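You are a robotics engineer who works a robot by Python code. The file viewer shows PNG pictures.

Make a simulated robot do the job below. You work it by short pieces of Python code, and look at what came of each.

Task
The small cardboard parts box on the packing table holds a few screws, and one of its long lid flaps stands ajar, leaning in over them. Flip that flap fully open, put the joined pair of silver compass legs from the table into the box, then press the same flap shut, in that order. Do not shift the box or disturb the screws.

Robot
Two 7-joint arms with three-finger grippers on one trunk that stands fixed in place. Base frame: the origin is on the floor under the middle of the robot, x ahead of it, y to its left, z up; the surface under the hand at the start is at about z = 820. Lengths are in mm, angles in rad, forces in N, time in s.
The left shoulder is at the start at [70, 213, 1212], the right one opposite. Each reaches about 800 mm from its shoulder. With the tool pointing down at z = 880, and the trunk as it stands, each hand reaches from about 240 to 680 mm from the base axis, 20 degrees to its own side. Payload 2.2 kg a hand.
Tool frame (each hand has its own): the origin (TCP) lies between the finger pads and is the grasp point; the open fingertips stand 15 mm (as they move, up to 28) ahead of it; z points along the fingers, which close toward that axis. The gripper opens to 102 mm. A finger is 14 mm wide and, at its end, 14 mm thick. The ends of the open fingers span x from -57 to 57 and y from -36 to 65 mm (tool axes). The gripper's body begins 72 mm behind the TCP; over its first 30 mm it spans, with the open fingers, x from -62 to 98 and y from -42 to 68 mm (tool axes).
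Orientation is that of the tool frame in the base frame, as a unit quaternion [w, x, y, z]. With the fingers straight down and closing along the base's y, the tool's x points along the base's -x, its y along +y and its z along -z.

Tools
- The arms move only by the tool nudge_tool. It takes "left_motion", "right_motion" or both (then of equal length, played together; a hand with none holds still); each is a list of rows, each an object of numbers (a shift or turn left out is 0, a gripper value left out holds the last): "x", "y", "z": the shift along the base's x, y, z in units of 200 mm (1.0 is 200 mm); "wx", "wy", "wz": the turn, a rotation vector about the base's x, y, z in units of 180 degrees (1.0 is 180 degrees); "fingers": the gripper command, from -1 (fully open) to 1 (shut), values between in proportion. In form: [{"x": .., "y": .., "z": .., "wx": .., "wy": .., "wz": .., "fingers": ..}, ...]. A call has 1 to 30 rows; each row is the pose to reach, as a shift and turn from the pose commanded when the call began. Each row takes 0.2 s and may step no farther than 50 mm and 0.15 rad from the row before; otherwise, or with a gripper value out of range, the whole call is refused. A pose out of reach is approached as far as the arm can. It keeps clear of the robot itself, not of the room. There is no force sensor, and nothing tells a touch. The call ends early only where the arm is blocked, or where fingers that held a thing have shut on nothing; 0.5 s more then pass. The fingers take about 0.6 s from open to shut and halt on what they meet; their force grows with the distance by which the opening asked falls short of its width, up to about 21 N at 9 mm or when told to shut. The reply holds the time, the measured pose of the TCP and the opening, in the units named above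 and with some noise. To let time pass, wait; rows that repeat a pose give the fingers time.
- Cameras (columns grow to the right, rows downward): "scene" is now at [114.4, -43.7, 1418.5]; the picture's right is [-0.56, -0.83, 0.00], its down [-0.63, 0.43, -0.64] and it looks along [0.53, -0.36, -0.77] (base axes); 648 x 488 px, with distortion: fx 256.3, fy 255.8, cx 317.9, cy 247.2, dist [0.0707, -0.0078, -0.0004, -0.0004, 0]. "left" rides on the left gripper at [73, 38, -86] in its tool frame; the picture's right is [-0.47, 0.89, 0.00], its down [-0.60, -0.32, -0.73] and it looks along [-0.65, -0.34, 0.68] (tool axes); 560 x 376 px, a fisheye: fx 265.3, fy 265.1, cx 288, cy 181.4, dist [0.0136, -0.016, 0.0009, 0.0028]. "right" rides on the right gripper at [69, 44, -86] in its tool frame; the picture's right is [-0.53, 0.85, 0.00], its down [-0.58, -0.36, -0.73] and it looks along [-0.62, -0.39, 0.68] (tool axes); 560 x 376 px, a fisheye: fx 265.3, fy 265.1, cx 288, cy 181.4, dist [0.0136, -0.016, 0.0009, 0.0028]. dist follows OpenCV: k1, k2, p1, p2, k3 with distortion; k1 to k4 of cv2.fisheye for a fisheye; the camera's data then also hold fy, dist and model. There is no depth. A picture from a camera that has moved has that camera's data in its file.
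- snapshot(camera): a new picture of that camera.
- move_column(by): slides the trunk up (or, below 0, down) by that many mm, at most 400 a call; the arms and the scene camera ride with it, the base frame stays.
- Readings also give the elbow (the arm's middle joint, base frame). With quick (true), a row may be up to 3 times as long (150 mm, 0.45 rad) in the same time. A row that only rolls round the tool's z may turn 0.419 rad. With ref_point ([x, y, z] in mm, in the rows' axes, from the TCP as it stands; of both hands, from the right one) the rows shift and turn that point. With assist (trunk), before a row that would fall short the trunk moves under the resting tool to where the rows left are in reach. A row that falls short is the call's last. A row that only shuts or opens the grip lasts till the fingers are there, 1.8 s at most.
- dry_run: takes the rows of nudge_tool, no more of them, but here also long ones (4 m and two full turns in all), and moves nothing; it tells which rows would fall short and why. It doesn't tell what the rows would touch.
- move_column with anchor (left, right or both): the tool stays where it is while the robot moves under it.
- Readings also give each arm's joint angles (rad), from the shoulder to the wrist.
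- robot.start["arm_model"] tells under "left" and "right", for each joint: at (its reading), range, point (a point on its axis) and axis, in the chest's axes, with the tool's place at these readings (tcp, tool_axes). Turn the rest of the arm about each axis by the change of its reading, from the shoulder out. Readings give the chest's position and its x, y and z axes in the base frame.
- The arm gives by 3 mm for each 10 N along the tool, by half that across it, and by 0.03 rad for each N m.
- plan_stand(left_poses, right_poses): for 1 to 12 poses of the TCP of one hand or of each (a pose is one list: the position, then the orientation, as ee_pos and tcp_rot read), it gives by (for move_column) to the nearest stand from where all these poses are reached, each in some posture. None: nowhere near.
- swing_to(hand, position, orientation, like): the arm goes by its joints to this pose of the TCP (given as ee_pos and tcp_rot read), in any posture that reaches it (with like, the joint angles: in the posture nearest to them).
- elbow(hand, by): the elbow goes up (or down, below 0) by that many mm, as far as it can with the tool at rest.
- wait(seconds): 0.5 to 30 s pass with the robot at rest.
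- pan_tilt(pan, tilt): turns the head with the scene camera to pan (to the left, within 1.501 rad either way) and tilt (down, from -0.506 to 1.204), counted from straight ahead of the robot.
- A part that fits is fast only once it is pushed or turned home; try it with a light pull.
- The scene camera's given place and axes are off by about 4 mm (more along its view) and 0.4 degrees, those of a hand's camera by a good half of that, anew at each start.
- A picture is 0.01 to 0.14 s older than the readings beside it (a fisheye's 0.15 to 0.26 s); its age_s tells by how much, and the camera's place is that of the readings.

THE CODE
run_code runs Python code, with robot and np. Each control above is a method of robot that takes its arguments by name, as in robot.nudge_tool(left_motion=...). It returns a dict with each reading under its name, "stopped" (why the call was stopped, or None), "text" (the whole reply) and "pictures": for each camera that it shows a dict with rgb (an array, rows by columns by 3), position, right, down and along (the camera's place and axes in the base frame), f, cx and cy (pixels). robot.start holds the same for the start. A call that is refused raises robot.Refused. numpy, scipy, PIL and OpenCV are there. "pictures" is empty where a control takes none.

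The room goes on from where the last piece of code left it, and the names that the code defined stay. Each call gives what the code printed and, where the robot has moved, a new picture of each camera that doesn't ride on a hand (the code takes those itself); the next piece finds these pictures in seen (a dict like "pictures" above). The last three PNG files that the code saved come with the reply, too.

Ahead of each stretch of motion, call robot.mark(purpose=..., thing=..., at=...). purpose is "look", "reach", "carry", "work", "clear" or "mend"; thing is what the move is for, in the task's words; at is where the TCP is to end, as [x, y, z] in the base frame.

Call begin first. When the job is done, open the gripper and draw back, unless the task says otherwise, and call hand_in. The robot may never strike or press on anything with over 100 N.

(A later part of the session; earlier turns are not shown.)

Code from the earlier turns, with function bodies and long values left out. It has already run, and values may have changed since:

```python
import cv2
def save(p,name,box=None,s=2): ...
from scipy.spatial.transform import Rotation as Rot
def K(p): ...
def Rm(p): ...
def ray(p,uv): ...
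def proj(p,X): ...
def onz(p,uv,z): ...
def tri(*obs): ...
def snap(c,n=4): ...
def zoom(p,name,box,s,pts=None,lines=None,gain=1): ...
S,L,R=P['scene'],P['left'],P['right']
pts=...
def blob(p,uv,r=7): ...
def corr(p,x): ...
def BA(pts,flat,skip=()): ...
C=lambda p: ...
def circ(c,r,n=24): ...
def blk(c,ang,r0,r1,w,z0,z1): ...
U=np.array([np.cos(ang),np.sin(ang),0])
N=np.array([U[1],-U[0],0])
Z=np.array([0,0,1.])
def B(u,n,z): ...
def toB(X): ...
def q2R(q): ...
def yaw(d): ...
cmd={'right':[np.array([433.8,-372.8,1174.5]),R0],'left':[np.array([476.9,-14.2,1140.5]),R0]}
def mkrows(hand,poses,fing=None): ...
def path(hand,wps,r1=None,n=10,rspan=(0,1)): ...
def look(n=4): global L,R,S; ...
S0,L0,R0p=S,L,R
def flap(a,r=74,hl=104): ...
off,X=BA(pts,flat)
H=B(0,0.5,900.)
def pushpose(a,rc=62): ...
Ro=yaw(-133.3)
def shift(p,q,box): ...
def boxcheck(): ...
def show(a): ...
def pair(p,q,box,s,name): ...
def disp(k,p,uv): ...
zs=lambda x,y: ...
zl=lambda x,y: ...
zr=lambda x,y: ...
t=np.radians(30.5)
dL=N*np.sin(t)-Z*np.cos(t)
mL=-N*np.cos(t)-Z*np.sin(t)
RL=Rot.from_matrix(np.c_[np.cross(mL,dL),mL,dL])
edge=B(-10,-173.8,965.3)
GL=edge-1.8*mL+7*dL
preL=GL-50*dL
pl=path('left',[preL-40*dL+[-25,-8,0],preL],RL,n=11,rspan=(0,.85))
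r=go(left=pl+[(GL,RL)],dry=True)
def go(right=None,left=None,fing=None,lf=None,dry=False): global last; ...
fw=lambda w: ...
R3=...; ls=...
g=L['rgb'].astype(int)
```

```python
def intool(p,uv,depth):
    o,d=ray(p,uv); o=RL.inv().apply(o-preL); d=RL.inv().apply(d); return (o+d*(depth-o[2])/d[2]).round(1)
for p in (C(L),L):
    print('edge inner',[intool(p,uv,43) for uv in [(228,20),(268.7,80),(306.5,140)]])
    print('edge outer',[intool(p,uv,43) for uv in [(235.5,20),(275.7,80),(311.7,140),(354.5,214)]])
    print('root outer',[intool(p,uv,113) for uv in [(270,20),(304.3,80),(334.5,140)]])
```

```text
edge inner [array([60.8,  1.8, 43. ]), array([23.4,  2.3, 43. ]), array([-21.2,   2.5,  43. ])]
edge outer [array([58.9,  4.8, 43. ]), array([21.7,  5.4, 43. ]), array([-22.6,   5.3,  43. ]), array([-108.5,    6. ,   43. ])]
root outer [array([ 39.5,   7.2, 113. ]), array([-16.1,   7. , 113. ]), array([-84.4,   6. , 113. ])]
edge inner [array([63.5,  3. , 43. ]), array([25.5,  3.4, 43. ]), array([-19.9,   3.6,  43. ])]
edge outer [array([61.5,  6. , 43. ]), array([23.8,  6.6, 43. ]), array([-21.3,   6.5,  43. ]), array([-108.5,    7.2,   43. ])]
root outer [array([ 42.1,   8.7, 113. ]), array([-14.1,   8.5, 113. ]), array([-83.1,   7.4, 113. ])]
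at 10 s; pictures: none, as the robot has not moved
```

```python
t=np.radians(29.4); dL2=N*np.sin(t)-Z*np.cos(t); mL2=-N*np.cos(t)-Z*np.sin(t)
RL2=Rot.from_euler('z',0.3,degrees=True)*Rot.from_matrix(np.c_[np.cross(mL2,dL2),mL2,dL2])
GL2=GL+0.4*mL
pl=path('left',[GL2],RL2,n=6)
go(left=pl+[pl[-1]]*4,lf=[fw(w) for w in (54,50,44,38,32,28,22,17,12,0)])
look()
def boxcheck():
    out=[]
    for k,box in [('nearL',(222,304,246,322)),('leftN',(193,277,213,296)),('farflapL',(205,200,222,216))]:
        Xk=X[k]; base=proj(C(S),Xk)[0]-proj(C(S0),Xk)[0]
        s=shift(S0,S,box)
        if isinstance(s,str): out.append((k,s)); continue
        uv=proj(C(S0),Xk)[0]+s[0]
        out.append((k,(toB(onz(C(S),uv,Xk[2]))-toB(Xk))[:2],s[1]))
    print('box moved (u,n):',out)
boxcheck()
print('right cam',shift(R3,R,(255,40,300,72)),shift(R3,R,(105,195,135,220)),shift(R3,R,(365,140,400,165)))
zoom(C(L),'l.png',(0,0,560,376),2)
zoom(C(R),'r.png',(0,0,560,376),2,lines=ls)
zoom(C(S),'s.png',(130,150,350,330),5,lines=ls)
```

```text
right aim [ 543.2 -170.   983.5] is [542.5, -170.8, 982.0] rot err [-0.1 -0.  -0. ] w 0.0 [1.62, 0.586, -1.7, 1.429, -1.515, 1.477, 0.024] [339.4, -355.4, 1222.5]
left aim [565. -34. 960.] is [564.3, -33.9, 961.6] rot err [-0.4 -0.1 -0. ] w 4.9 [1.326, 0.173, -1.306, 0.955, -1.44, 1.354, -2.667] [365.0, 235.6, 1145.4]
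stopped None clock 13.3 [-0.1, -0.5, 1212.1]
box moved (u,n): [('nearL', array([0.4, 6.6]), 0.917), ('leftN', array([0.1, 6.9]), 0.984), ('farflapL', array([-14.3,   6.3]), 0.974)]
right cam (array([-2.  , -1.23], dtype=float32), 0.914) (array([ 0.11, -0.13], dtype=float32), 0.845) (array([ 0.18, -0.29], dtype=float32), 0.944)
at 13 s; pictures: scene, l.png, r.png, s.png
```

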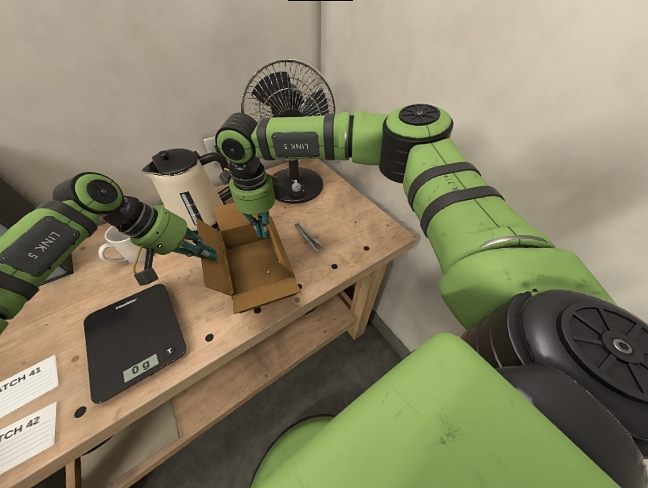

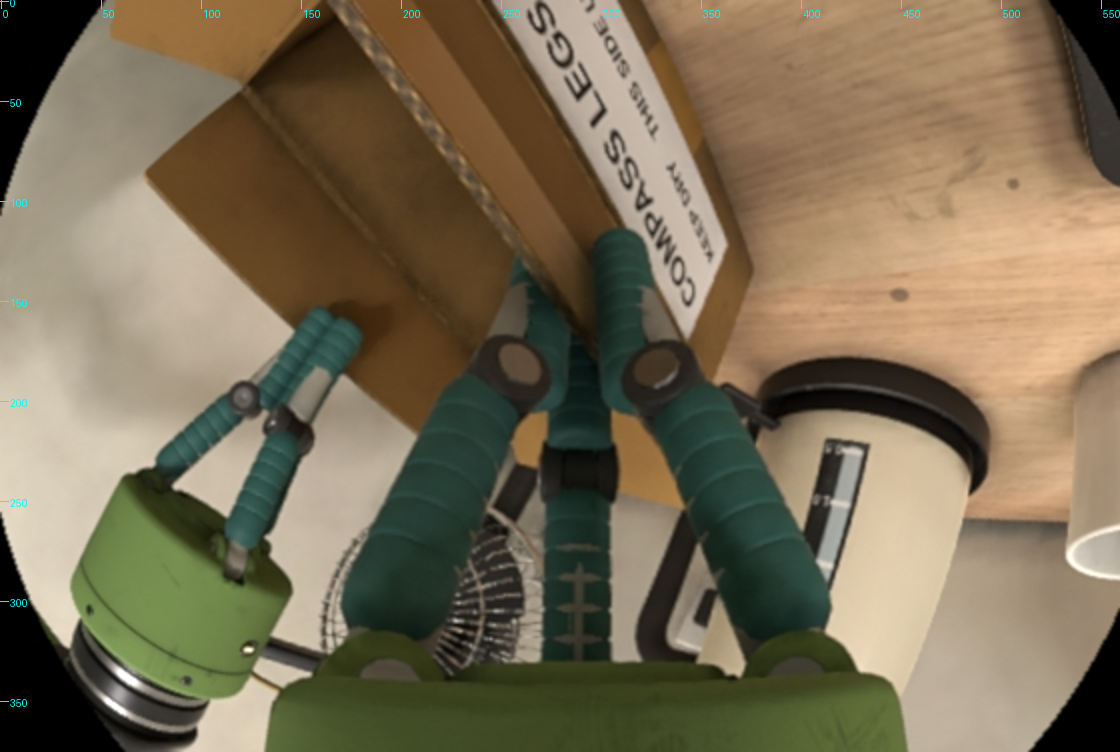

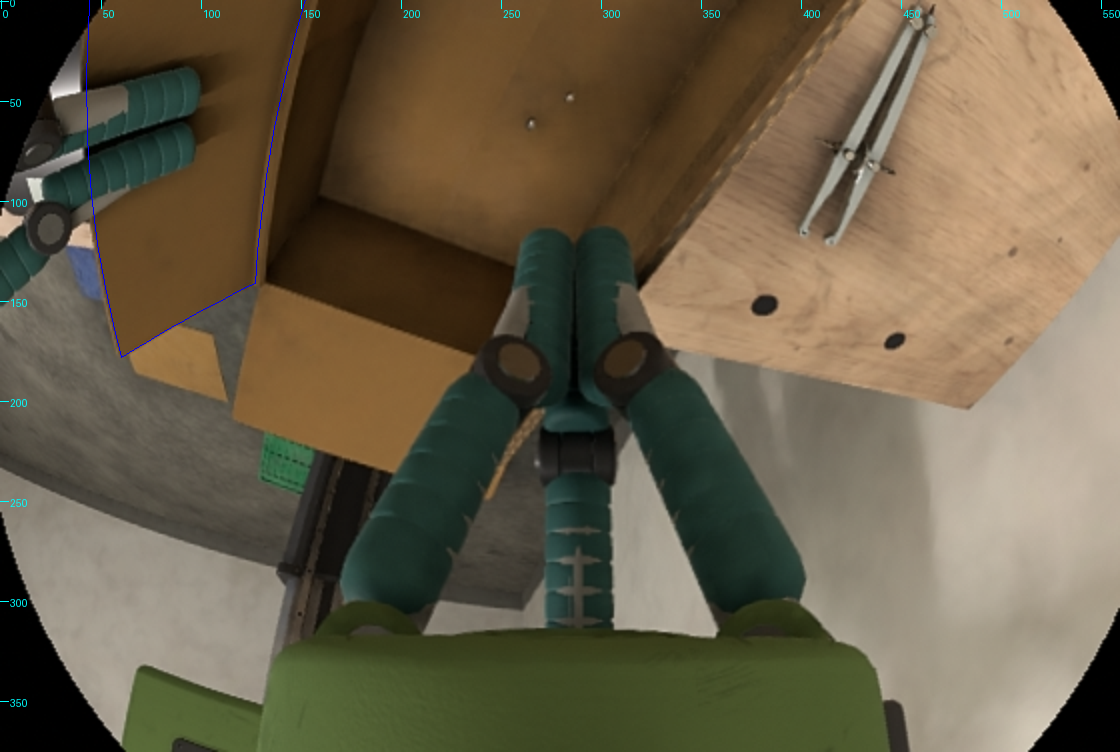

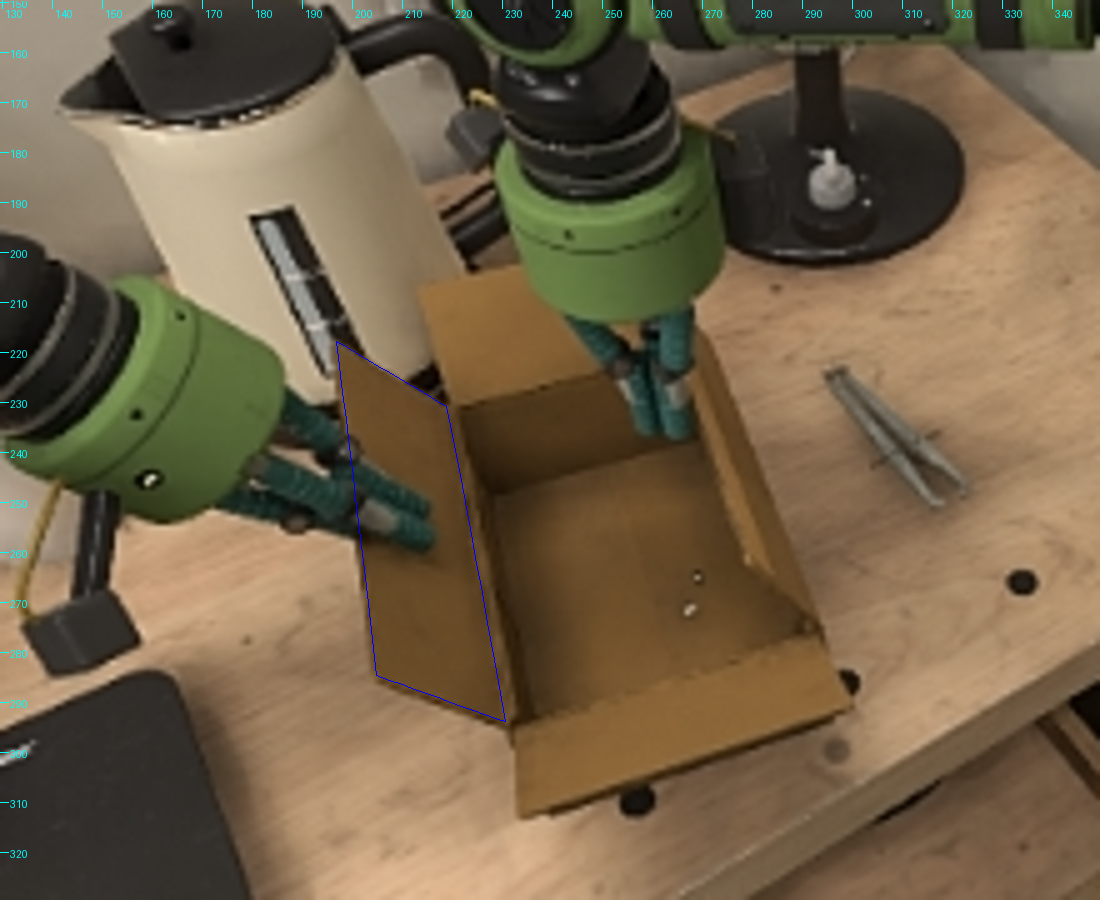

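```python
S4,L4,R4=S,L,R
GL3=GL2-6.7*N
robot.mark(purpose='mend',thing='cardboard parts box: back to its place',at=GL3.tolist())
go(left=path('left',[GL3],n=4))
def show(a):
    look(); boxcheck()
    print('in left cam: label',shift(L4,L,(300,20,340,80)),'near flap tip',shift(L4,L,(45,5,70,30)),'rimNR',shift(L4,L,(112,32,135,55)),'knot',shift(L4,L,(437,135,462,160)))
    ls=sum([flap(x) for x in np.atleast_1d(a)],[])
    zoom(C(R),'r.png',(0,0,560,376),2,lines=ls)
    zoom(C(L),'l.png',(0,0,560,376),2,lines=ls)
    zoom(C(S),'s.png',(170,150,350,330),5,lines=ls,pts=[X[k] for k in ('nearL','nearR','leftN','farflapL','screw1','screw2')])
show(75)
```

```text
right aim [ 543.2 -170.   983.5] is [543.5, -169.8, 983.9] rot err [-0.1 -0.  -0. ] w 0.0 [1.62, 0.586, -1.7, 1.429, -1.515, 1.477, 0.024] [339.4, -355.4, 1222.5]
left aim [566.6 -27.5 960. ] is [566.2, -29.0, 961.2] rot err [-0.4 -0.1 -0. ] w 4.8 [1.325, 0.185, -1.302, 0.953, -1.435, 1.36, -2.681] [363.3, 240.4, 1144.5]
stopped None clock 14.4 [-0.3, 0.8, 1210.4]
box moved (u,n): [('nearL', array([-0.1,  1. ]), 0.928), ('leftN', array([-2.2,  1.5]), 0.974), ('farflapL', array([-15.3,  -0.6]), 0.796)]
in left cam: label (array([-0.13,  0.15], dtype=float32), 0.994) near flap tip (array([0.06, 0.02], dtype=float32), 1.0) rimNR (array([-0.07,  0.14], dtype=float32), 0.998) knot (array([-3.96,  0.62], dtype=float32), 0.657)
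at 14 s; pictures: scene, r.png, l.png, s.png
```

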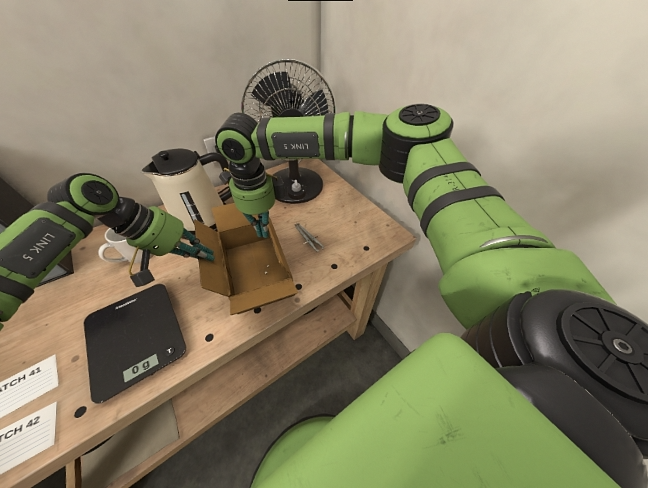

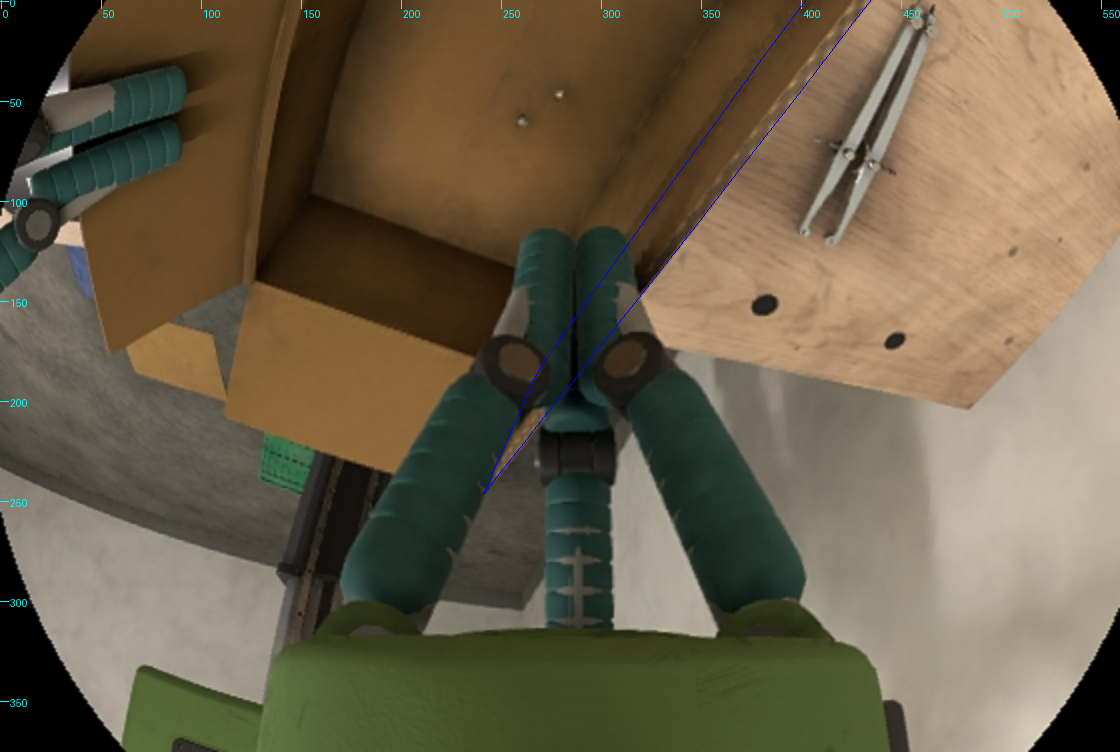

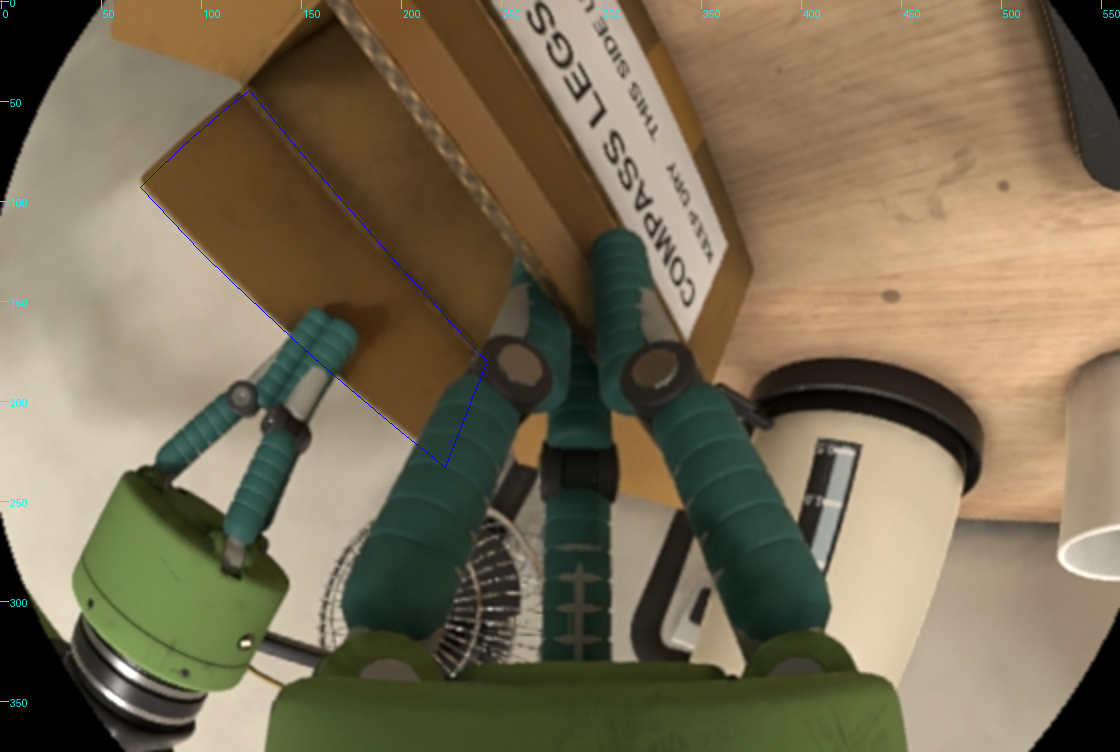

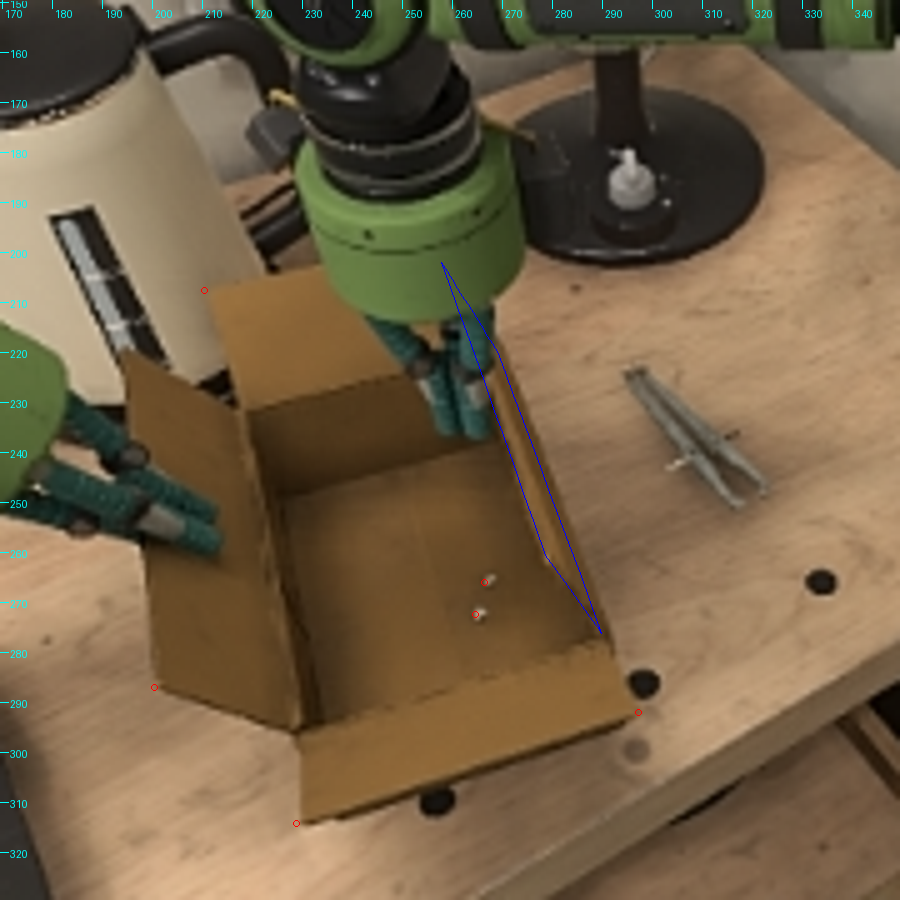

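```python
robot.mark(purpose='work',thing='ajar long lid flap: flip it open',at=pushpose(120).tolist())
go([(pushpose(a),Ro) for a in (78,82,87,92,98,104,110,115,118)])
show(118)
```

```text
right aim [ 531.9 -217.6  981.3] is [533.3, -218.8, 981.3] rot err [-0.1 -0.  -0. ] w 0.0 [1.618, 0.724, -1.7, 1.504, -1.527, 1.475, -0.037] [311.6, -389.7, 1220.3]
left aim [566.6 -27.5 960. ] is [565.6, -26.9, 961.3] rot err [-0.4 -0.1 -0. ] w 4.8 [1.325, 0.187, -1.302, 0.956, -1.435, 1.36, -2.679] [365.3, 241.9, 1148.6]
stopped None clock 16.7 [-0.1, 0.8, 1210.4]
box moved (u,n): [('nearL', array([0. , 0.3]), 0.945), ('leftN', array([-2. ,  1.1]), 0.916), ('farflapL', array([-8.,  2.]), 0.99)]
in left cam: label (array([-0.12,  0.21], dtype=float32), 0.993) near flap tip (array([ 0.34, -0.51], dtype=float32), 0.955) rimNR (array([-0.19,  0.18], dtype=float32), 0.895) knot (array([-5.99,  0.6 ], dtype=float32), 0.994)
at 17 s; pictures: scene, r.png, l.png, s.png
```

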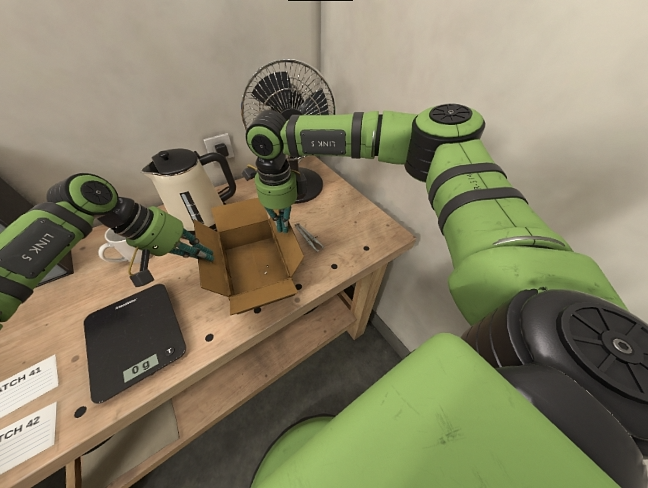

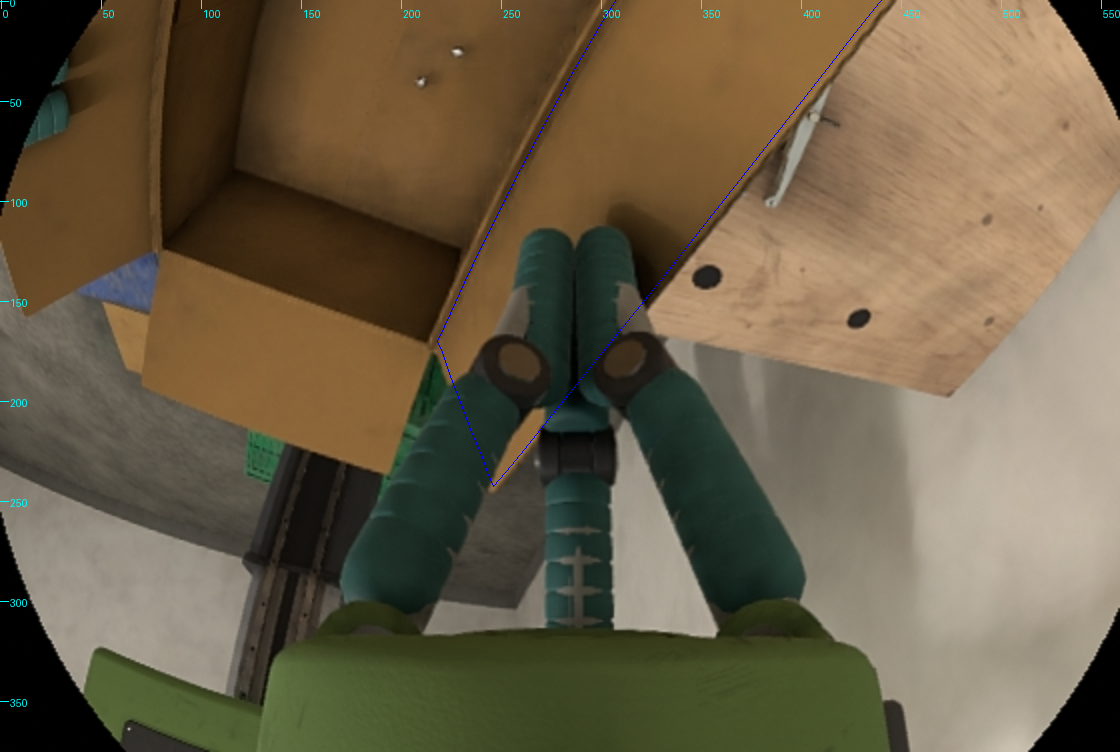

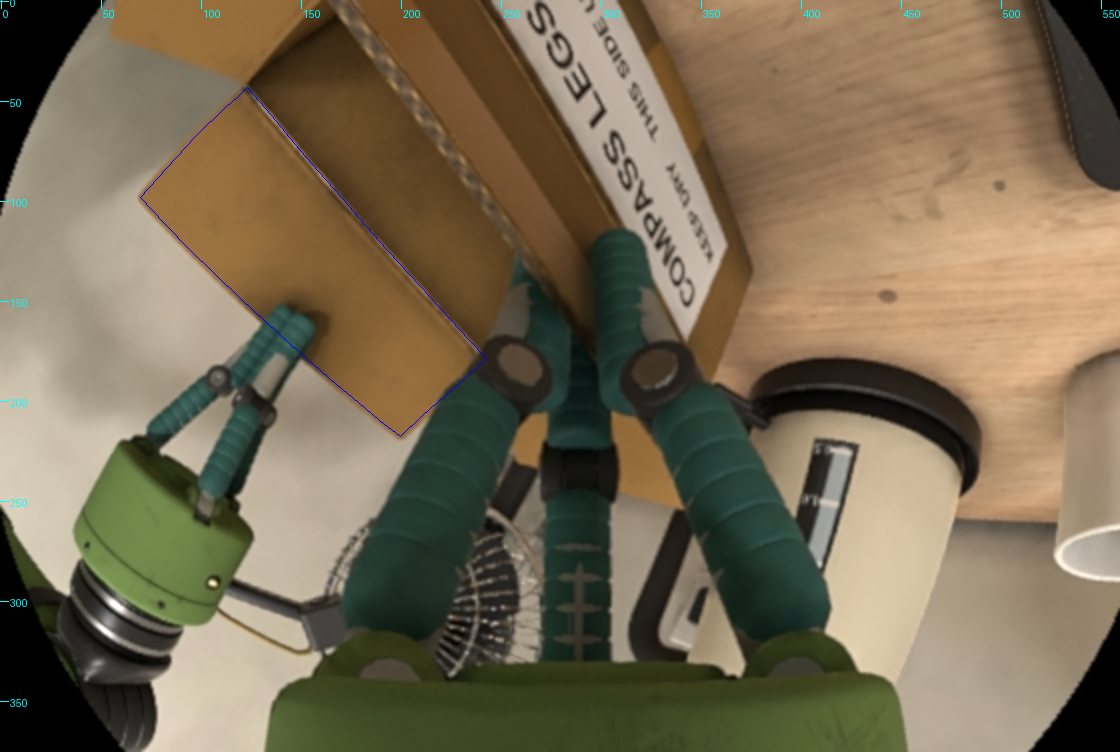

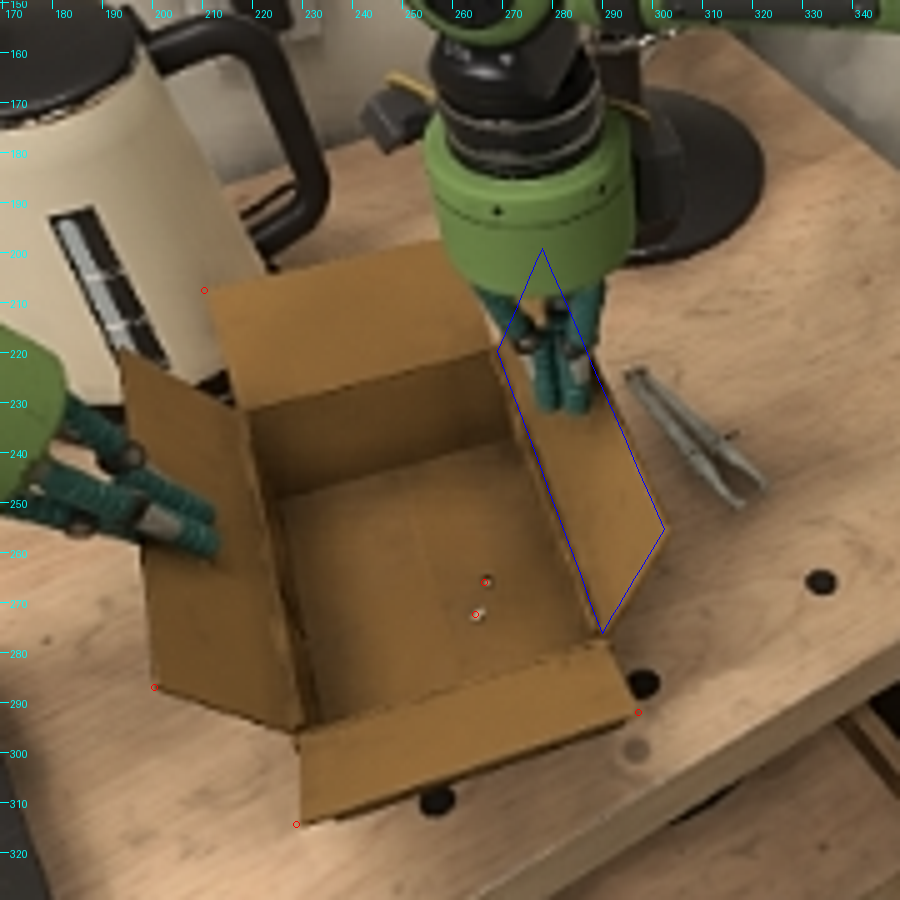

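```python
from scipy.ndimage import map_coordinates
def flapangle(p,a0,span=10,us=np.r_[np.arange(18,30,2),np.arange(62,80,2)],r=74,sgn=1):
    q=C(p); b=cv2.GaussianBlur(p['rgb'][:,:,2].astype(np.float32),(0,0),.7); As=np.arange(a0-span,a0+span,.1); vals=[]
    for a in np.radians(As):
        uv=proj(q,H+np.outer(us,U)-N*np.cos(a)*r+Z*np.sin(a)*r)
        vals.append(map_coordinates(b,[uv[:,1],uv[:,0]],order=1,mode='nearest').mean())
    g=np.gradient(vals)*sgn; return round(As[np.argmax(g)]-sgn*1.2,1),round(float(g.max()),2)
print('before',flapangle(R,118))
S5,L5,R5=S,L,R
go([(pushpose(a),Ro) for a in (120,122,123.5)])
show(123.5); print('after',flapangle(R,123))
```

```text
before (np.float64(120.3), 4.6)
right aim [ 530.7 -222.8  978.7] is [530.3, -222.9, 979.1] rot err [-0.1 -0.  -0. ] w 0.0 [1.614, 0.74, -1.703, 1.515, -1.532, 1.47, -0.044] [311.3, -395.1, 1219.5]
left aim [566.6 -27.5 960. ] is [565.6, -26.8, 961.3] rot err [-0.4 -0.1 -0. ] w 4.8 [1.325, 0.187, -1.302, 0.956, -1.436, 1.36, -2.679] [365.3, 241.9, 1148.6]
stopped None clock 17.7 [-0.1, 0.8, 1210.4]
box moved (u,n): [('nearL', array([0. , 0.1]), 0.946), ('leftN', array([-2. ,  1.2]), 0.901), ('farflapL', array([-8.1,  1.7]), 0.992)]
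in left cam: label (array([-0.15,  0.21], dtype=float32), 0.993) near flap tip (array([ 0.35, -0.49], dtype=float32), 0.95) rimNR (array([-0.09,  0.11], dtype=float32), 0.884) knot (array([-6.14,  0.56], dtype=float32), 0.881)
after (np.float64(125.2), 3.22)
at 18 s; pictures: scene, r.png, l.png, s.png
```

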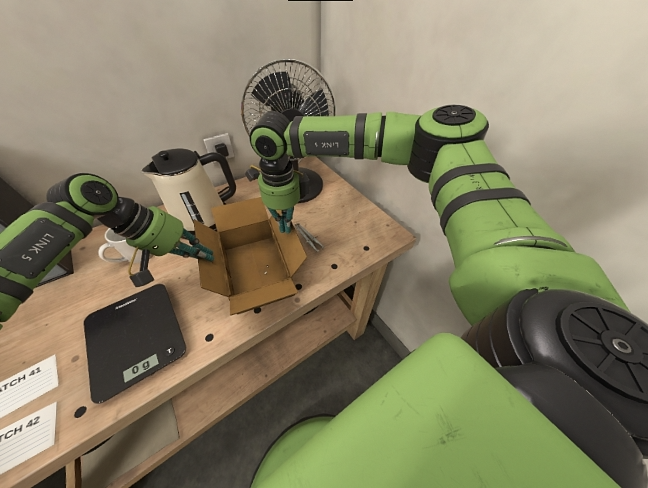

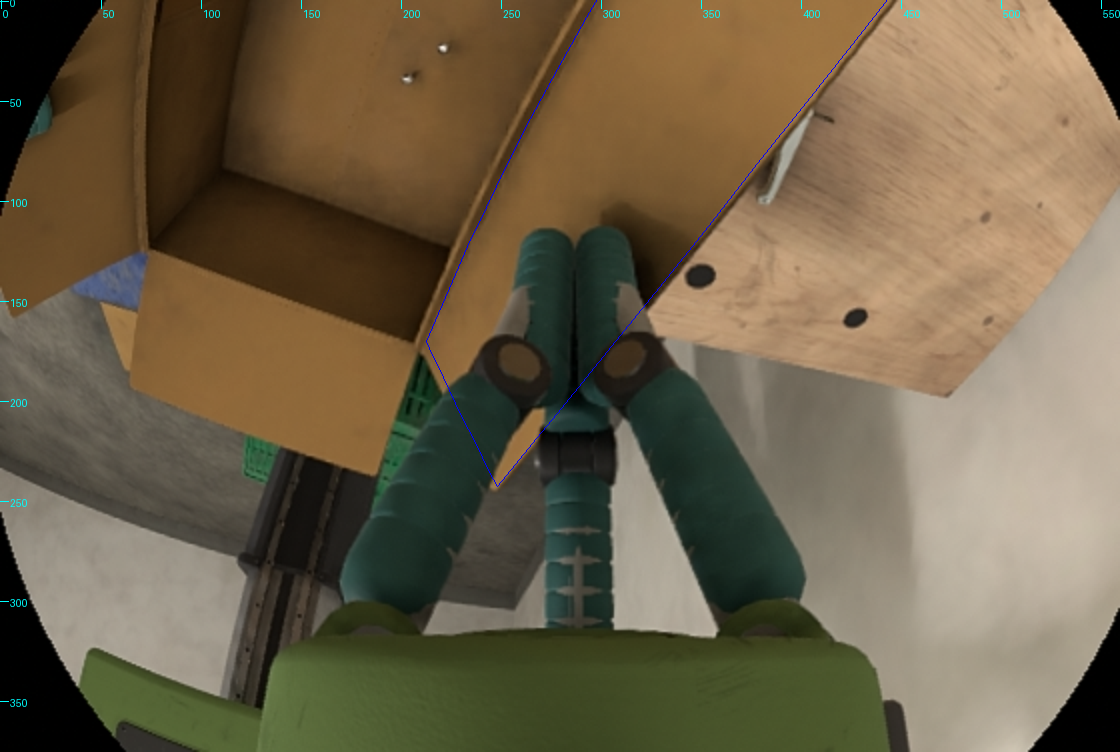

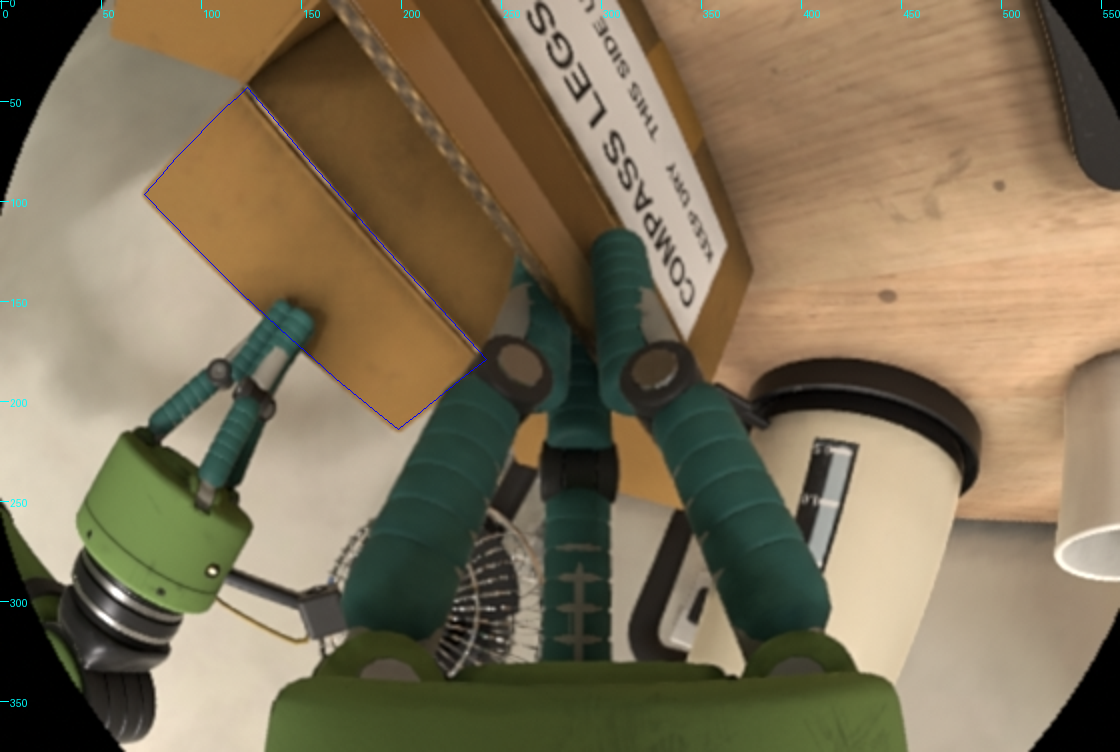

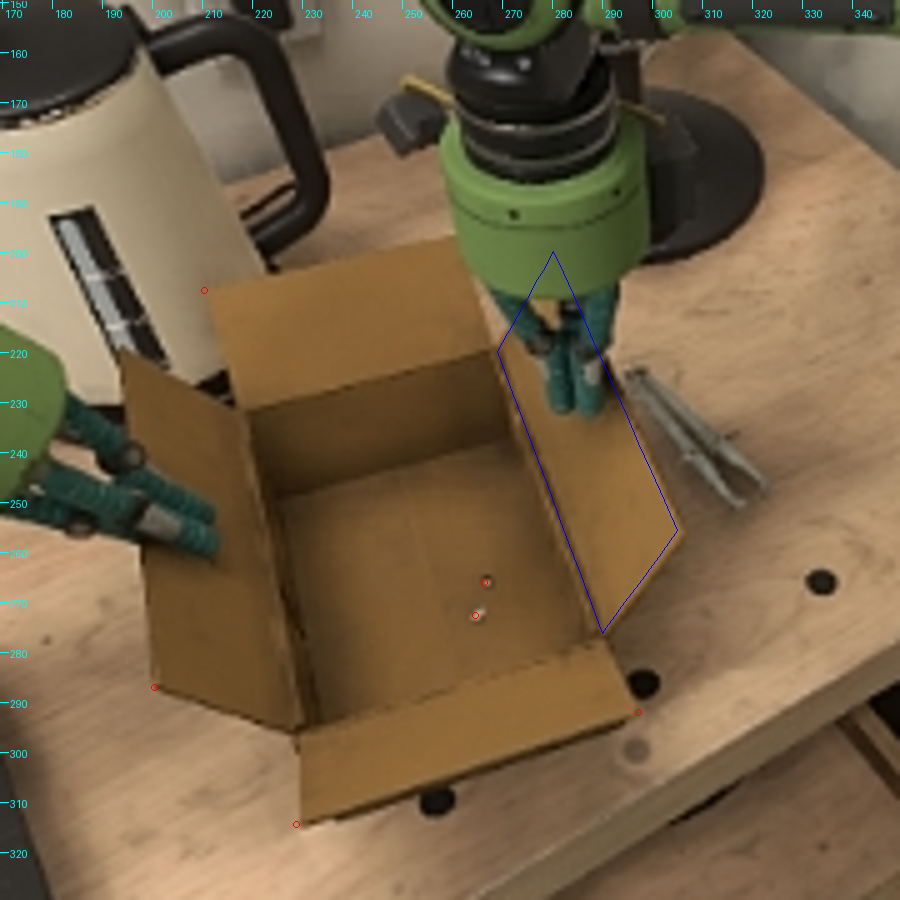

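```python
L6=L;S6=S
def strain():
    a=[shift(L6,L,b) for b in [(300,20,340,80),(45,5,70,30),(431,135,456,160)]]
    return [np.array([9,9]) if isinstance(s,str) else s[0] for s in a]
a=123.5
while a<150:
    go([(pushpose(a+k),Ro) for k in (3.2,6)]); a+=6
    look(); st=strain(); fa=flapangle(R,a,us=np.arange(18,70,2))
    print('>>',a,fa,st)
    if last['stopped'] or max(np.abs(s).max() for s in st)>0.8 or fa[0]<a-1.0: break
show(a)
```

```text
right aim [ 529.4 -228.2  975.3] is [529.7, -229.4, 974.1] rot err [-0.1 -0.  -0. ] w 0.0 [1.609, 0.752, -1.705, 1.517, -1.536, 1.464, -0.052] [312.0, -397.2, 1217.0]
left aim [566.6 -27.5 960. ] is [565.6, -26.7, 961.3] rot err [-0.4 -0.1 -0. ] w 4.8 [1.325, 0.187, -1.302, 0.956, -1.436, 1.36, -2.679] [365.3, 241.9, 1148.6]
stopped None clock 18.5 [-0.1, 0.8, 1210.4]
>> 129.5 (np.float64(129.4), 2.38) [array([ 0.  , -0.01], dtype=float32), array([0.02, 0.02], dtype=float32), array([-0.1 , -0.02], dtype=float32)]
right aim [ 528.2 -233.3  971.4] is [528.4, -233.2, 971.3] rot err [-0.1 -0.  -0. ] w 0.0 [1.602, 0.764, -1.707, 1.52, -1.541, 1.459, -0.061] [306.4, -401.7, 1213.8]
left aim [566.6 -27.5 960. ] is [565.6, -26.6, 961.3] rot err [-0.4 -0.2 -0. ] w 4.8 [1.325, 0.187, -1.302, 0.956, -1.436, 1.36, -2.679] [362.5, 240.5, 1146.8]
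stopped None clock 19.7 [-0.2, 0.9, 1210.4]
>> 135.5 (np.float64(135.9), 1.36) [array([-0.01, -0.  ], dtype=float32), array([0.01, 0.03], dtype=float32), array([-0.18, -0.06], dtype=float32)]
right aim [ 527.1 -237.9  966.9] is [526.4, -238.2, 967.3] rot err [-0.1 -0.   0.1] w 0.0 [1.593, 0.777, -1.71, 1.525, -1.548, 1.449, -0.068] [305.2, -402.2, 1212.6]
left aim [566.6 -27.5 960. ] is [565.6, -26.6, 961.3] rot err [-0.4 -0.2 -0. ] w 4.8 [1.325, 0.187, -1.302, 0.958, -1.436, 1.36, -2.677] [362.5, 240.5, 1146.8]
stopped None clock 20.5 [-0.1, 0.9, 1210.4]
>> 141.5 (np.float64(145.5), 0.2) [array([-0.,  0.], dtype=float32), array([-0.02,  0.08], dtype=float32), array([-0.1 , -0.11], dtype=float32)]
right aim [ 526.1 -242.   962. ] is [526.1, -243.0, 960.5] rot err [-0.1 -0.  -0. ] w 0.0 [1.585, 0.787, -1.712, 1.527, -1.555, 1.44, -0.075] [302.2, -407.7, 1209.7]
left aim [566.6 -27.5 960. ] is [565.7, -26.6, 961.3] rot err [-0.4 -0.2 -0. ] w 4.8 [1.325, 0.187, -1.302, 0.958, -1.436, 1.36, -2.679] [362.5, 240.5, 1146.8]
stopped None clock 21.4 [-0.1, 0.9, 1210.4]
>> 147.5 (np.float64(140.9), 0.65) [array([-0.02, -0.03], dtype=float32), array([-0.01,  0.05], dtype=float32), array([-0.11, -0.11], dtype=float32)]
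box moved (u,n): [('nearL', array([0.2, 0.1]), 0.934), ('leftN', array([-2. ,  1.1]), 0.905), ('farflapL', array([-8.1,  1.6]), 0.992)]
in left cam: label (array([-0.13,  0.2 ], dtype=float32), 0.992) near flap tip (array([ 0.22, -0.09], dtype=float32), 0.99) rimNR (array([ 0.39, -0.36], dtype=float32), 0.834) knot (array([-6.52,  0.47], dtype=float32), 0.989)
at 21 s; pictures: scene, r.png, l.png, s.png
```

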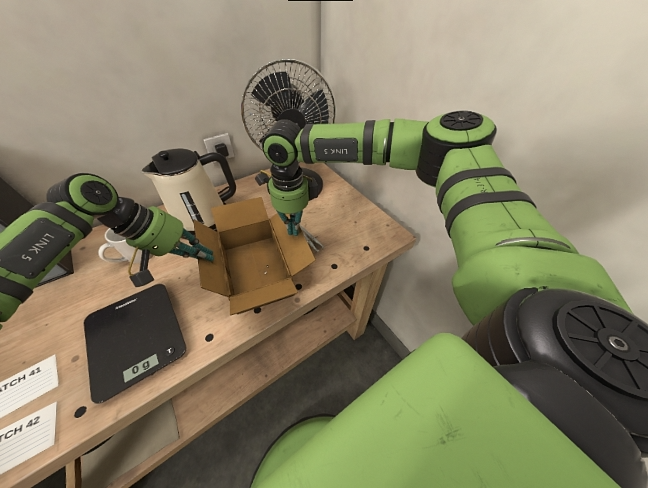

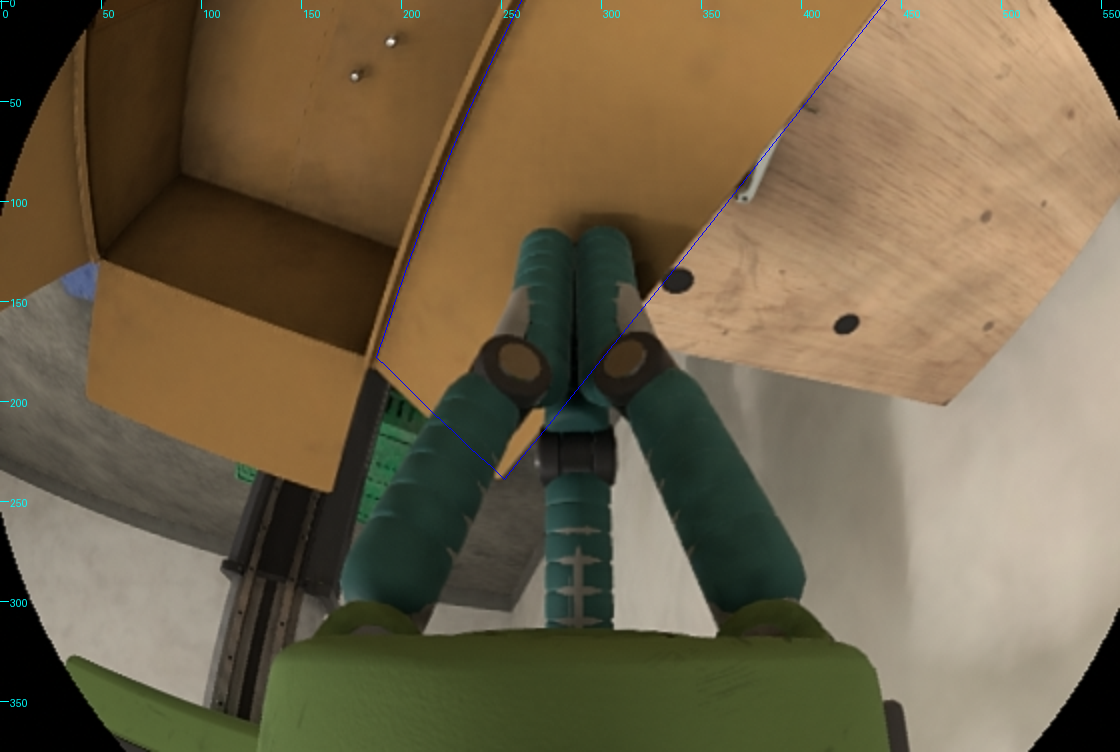

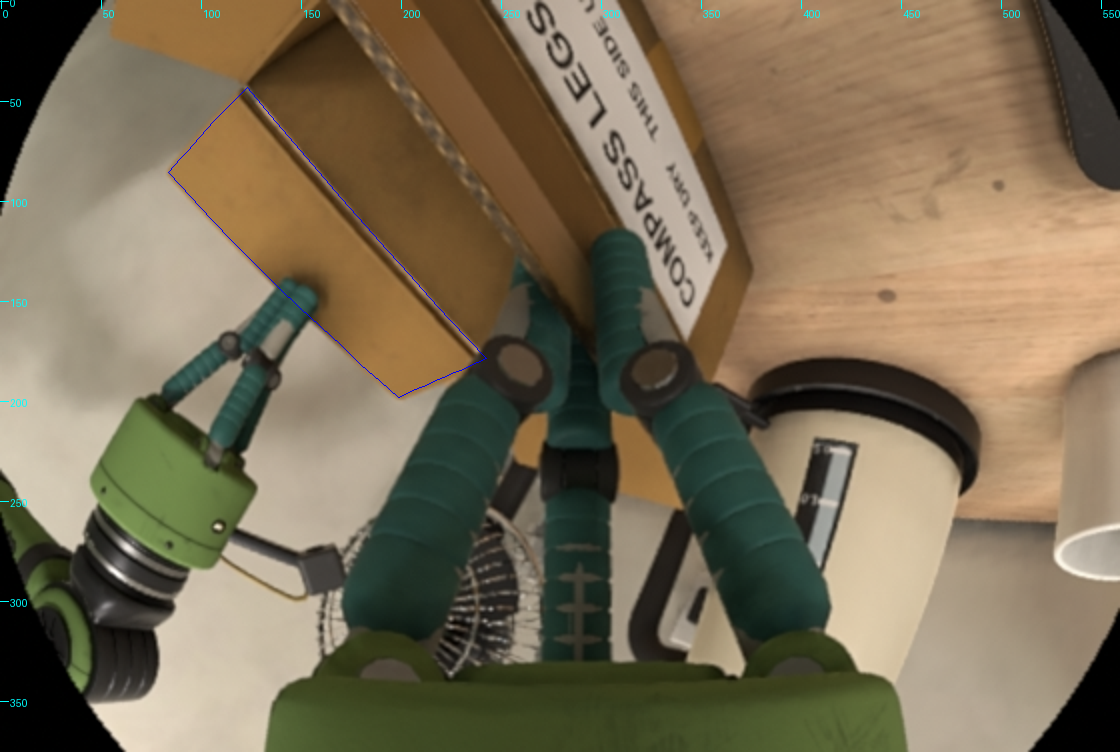

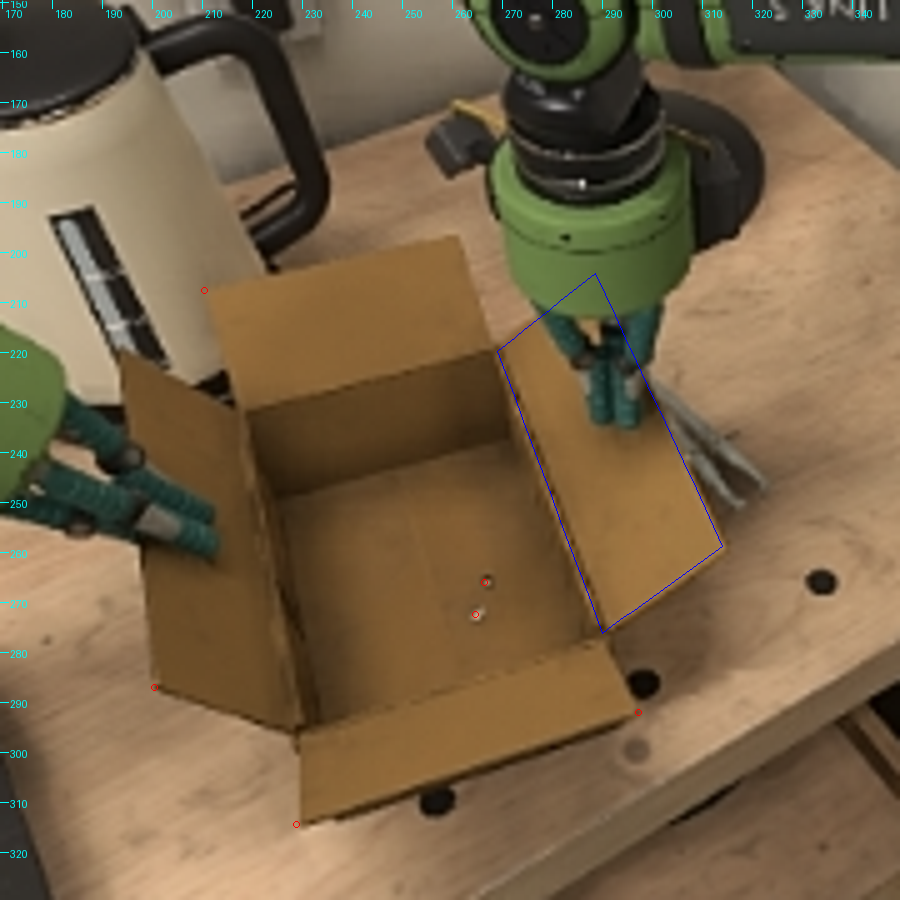

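```python
fal=lambda a,span=10:flapangle(L,a,span,us=np.r_[np.arange(-90,-35,3),np.arange(40,95,3)],sgn=-1)
d0=fal(a)[0]-a; print(fal(a))
while a<179:
    go([(pushpose(a+k),Ro) for k in (3.5,6.5)]); a+=6.5
    look(); st=strain(); fa=fal(a)
    print('>>',a,fa,st)
    if last['stopped'] or max(np.abs(s).max() for s in st)>0.8 or fa[0]<a+d0-2.5: break
show(a)
```

```text
(np.float64(147.3), 1.65)
right aim [ 525.2 -245.9  956.1] is [524.8, -246.1, 956.9] rot err [-0.1 -0.  -0. ] w 0.0 [1.574, 0.794, -1.716, 1.527, -1.562, 1.429, -0.08] [301.5, -407.4, 1209.9]
left aim [566.6 -27.5 960. ] is [565.7, -26.6, 961.3] rot err [-0.4 -0.2 -0. ] w 4.8 [1.325, 0.187, -1.302, 0.958, -1.436, 1.36, -2.677] [362.5, 240.5, 1146.8]
stopped None clock 22.2 [-0.1, 0.8, 1210.4]
>> 154.0 (np.float64(152.7), 1.88) [array([-0.03, -0.02], dtype=float32), array([0.02, 0.07], dtype=float32), array([-0.49, -0.12], dtype=float32)]
right aim [ 524.5 -249.1  949.9] is [524.3, -248.7, 950.2] rot err [-0.1 -0.  -0. ] w 0.0 [1.564, 0.801, -1.719, 1.527, -1.569, 1.417, -0.087] [298.4, -407.9, 1203.8]
left aim [566.6 -27.5 960. ] is [565.7, -26.5, 961.3] rot err [-0.4 -0.2 -0. ] w 4.8 [1.325, 0.187, -1.302, 0.958, -1.436, 1.36, -2.677] [362.5, 240.5, 1146.8]
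stopped None clock 22.9 [-0.1, 0.8, 1210.4]
>> 160.5 (np.float64(158.7), 1.81) [array([ 0.01, -0.01], dtype=float32), array([0.02, 0.06], dtype=float32), array([-0.5 , -0.12], dtype=float32)]
right aim [ 523.9 -251.6  943.3] is [523.8, -251.5, 943.2] rot err [-0.1 -0.  -0. ] w 0.0 [1.552, 0.808, -1.723, 1.527, -1.576, 1.403, -0.093] [299.9, -409.6, 1201.4]
left aim [566.6 -27.5 960. ] is [565.7, -26.5, 961.3] rot err [-0.4 -0.2 -0. ] w 4.8 [1.325, 0.187, -1.302, 0.958, -1.436, 1.36, -2.677] [362.5, 240.5, 1146.8]
stopped None clock 24.1 [-0.1, 0.9, 1210.4]
>> 167.0 (np.float64(166.6), 1.73) [array([ 0.01, -0.04], dtype=float32), array([-0.02,  0.09], dtype=float32), array([-0.55, -0.17], dtype=float32)]
right aim [ 523.5 -253.3  936.5] is [522.7, -252.6, 937.0] rot err [-0.1 -0.  -0. ] w 0.0 [1.539, 0.81, -1.726, 1.525, -1.585, 1.391, -0.094] [298.2, -413.1, 1198.9]
left aim [566.6 -27.5 960. ] is [565.7, -26.4, 961.3] rot err [-0.4 -0.2 -0. ] w 4.8 [1.325, 0.187, -1.302, 0.958, -1.436, 1.36, -2.677] [362.5, 240.5, 1146.8]
stopped None clock 25.2 [-0.1, 0.9, 1210.4]
>> 173.5 (np.float64(172.5), 1.31) [array([ 0.03, -0.04], dtype=float32), array([0.  , 0.06], dtype=float32), array([-0.52, -0.16], dtype=float32)]
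right aim [ 523.2 -254.3  929.5] is [523.6, -254.2, 929.8] rot err [-0.1 -0.  -0. ] w 0.0 [1.525, 0.808, -1.73, 1.518, -1.59, 1.379, -0.099] [297.6, -413.5, 1197.6]
left aim [566.6 -27.5 960. ] is [565.7, -26.4, 961.3] rot err [-0.4 -0.2 -0. ] w 4.8 [1.325, 0.187, -1.302, 0.956, -1.436, 1.36, -2.679] [362.5, 240.5, 1146.8]
stopped None clock 25.9 [-0.2, 0.9, 1210.4]
>> 180.0 (np.float64(177.3), 1.39) [array([ 0.01, -0.03], dtype=float32), array([0.01, 0.09], dtype=float32), array([-0.59, -0.16], dtype=float32)]
box moved (u,n): [('nearL', array([0., 0.]), 0.934), ('leftN', array([-2.2,  1.1]), 0.885), ('farflapL', array([-8.9,  1. ]), 0.992)]
in left cam: label (array([-0.11,  0.21], dtype=float32), 0.993) near flap tip (array([ 0.34, -0.44], dtype=float32), 0.944) rimNR (array([ 0.18, -0.17], dtype=float32), 0.813) knot (array([-7.18,  0.32], dtype=float32), 0.774)
at 26 s; pictures: scene, r.png, l.png, s.png
```

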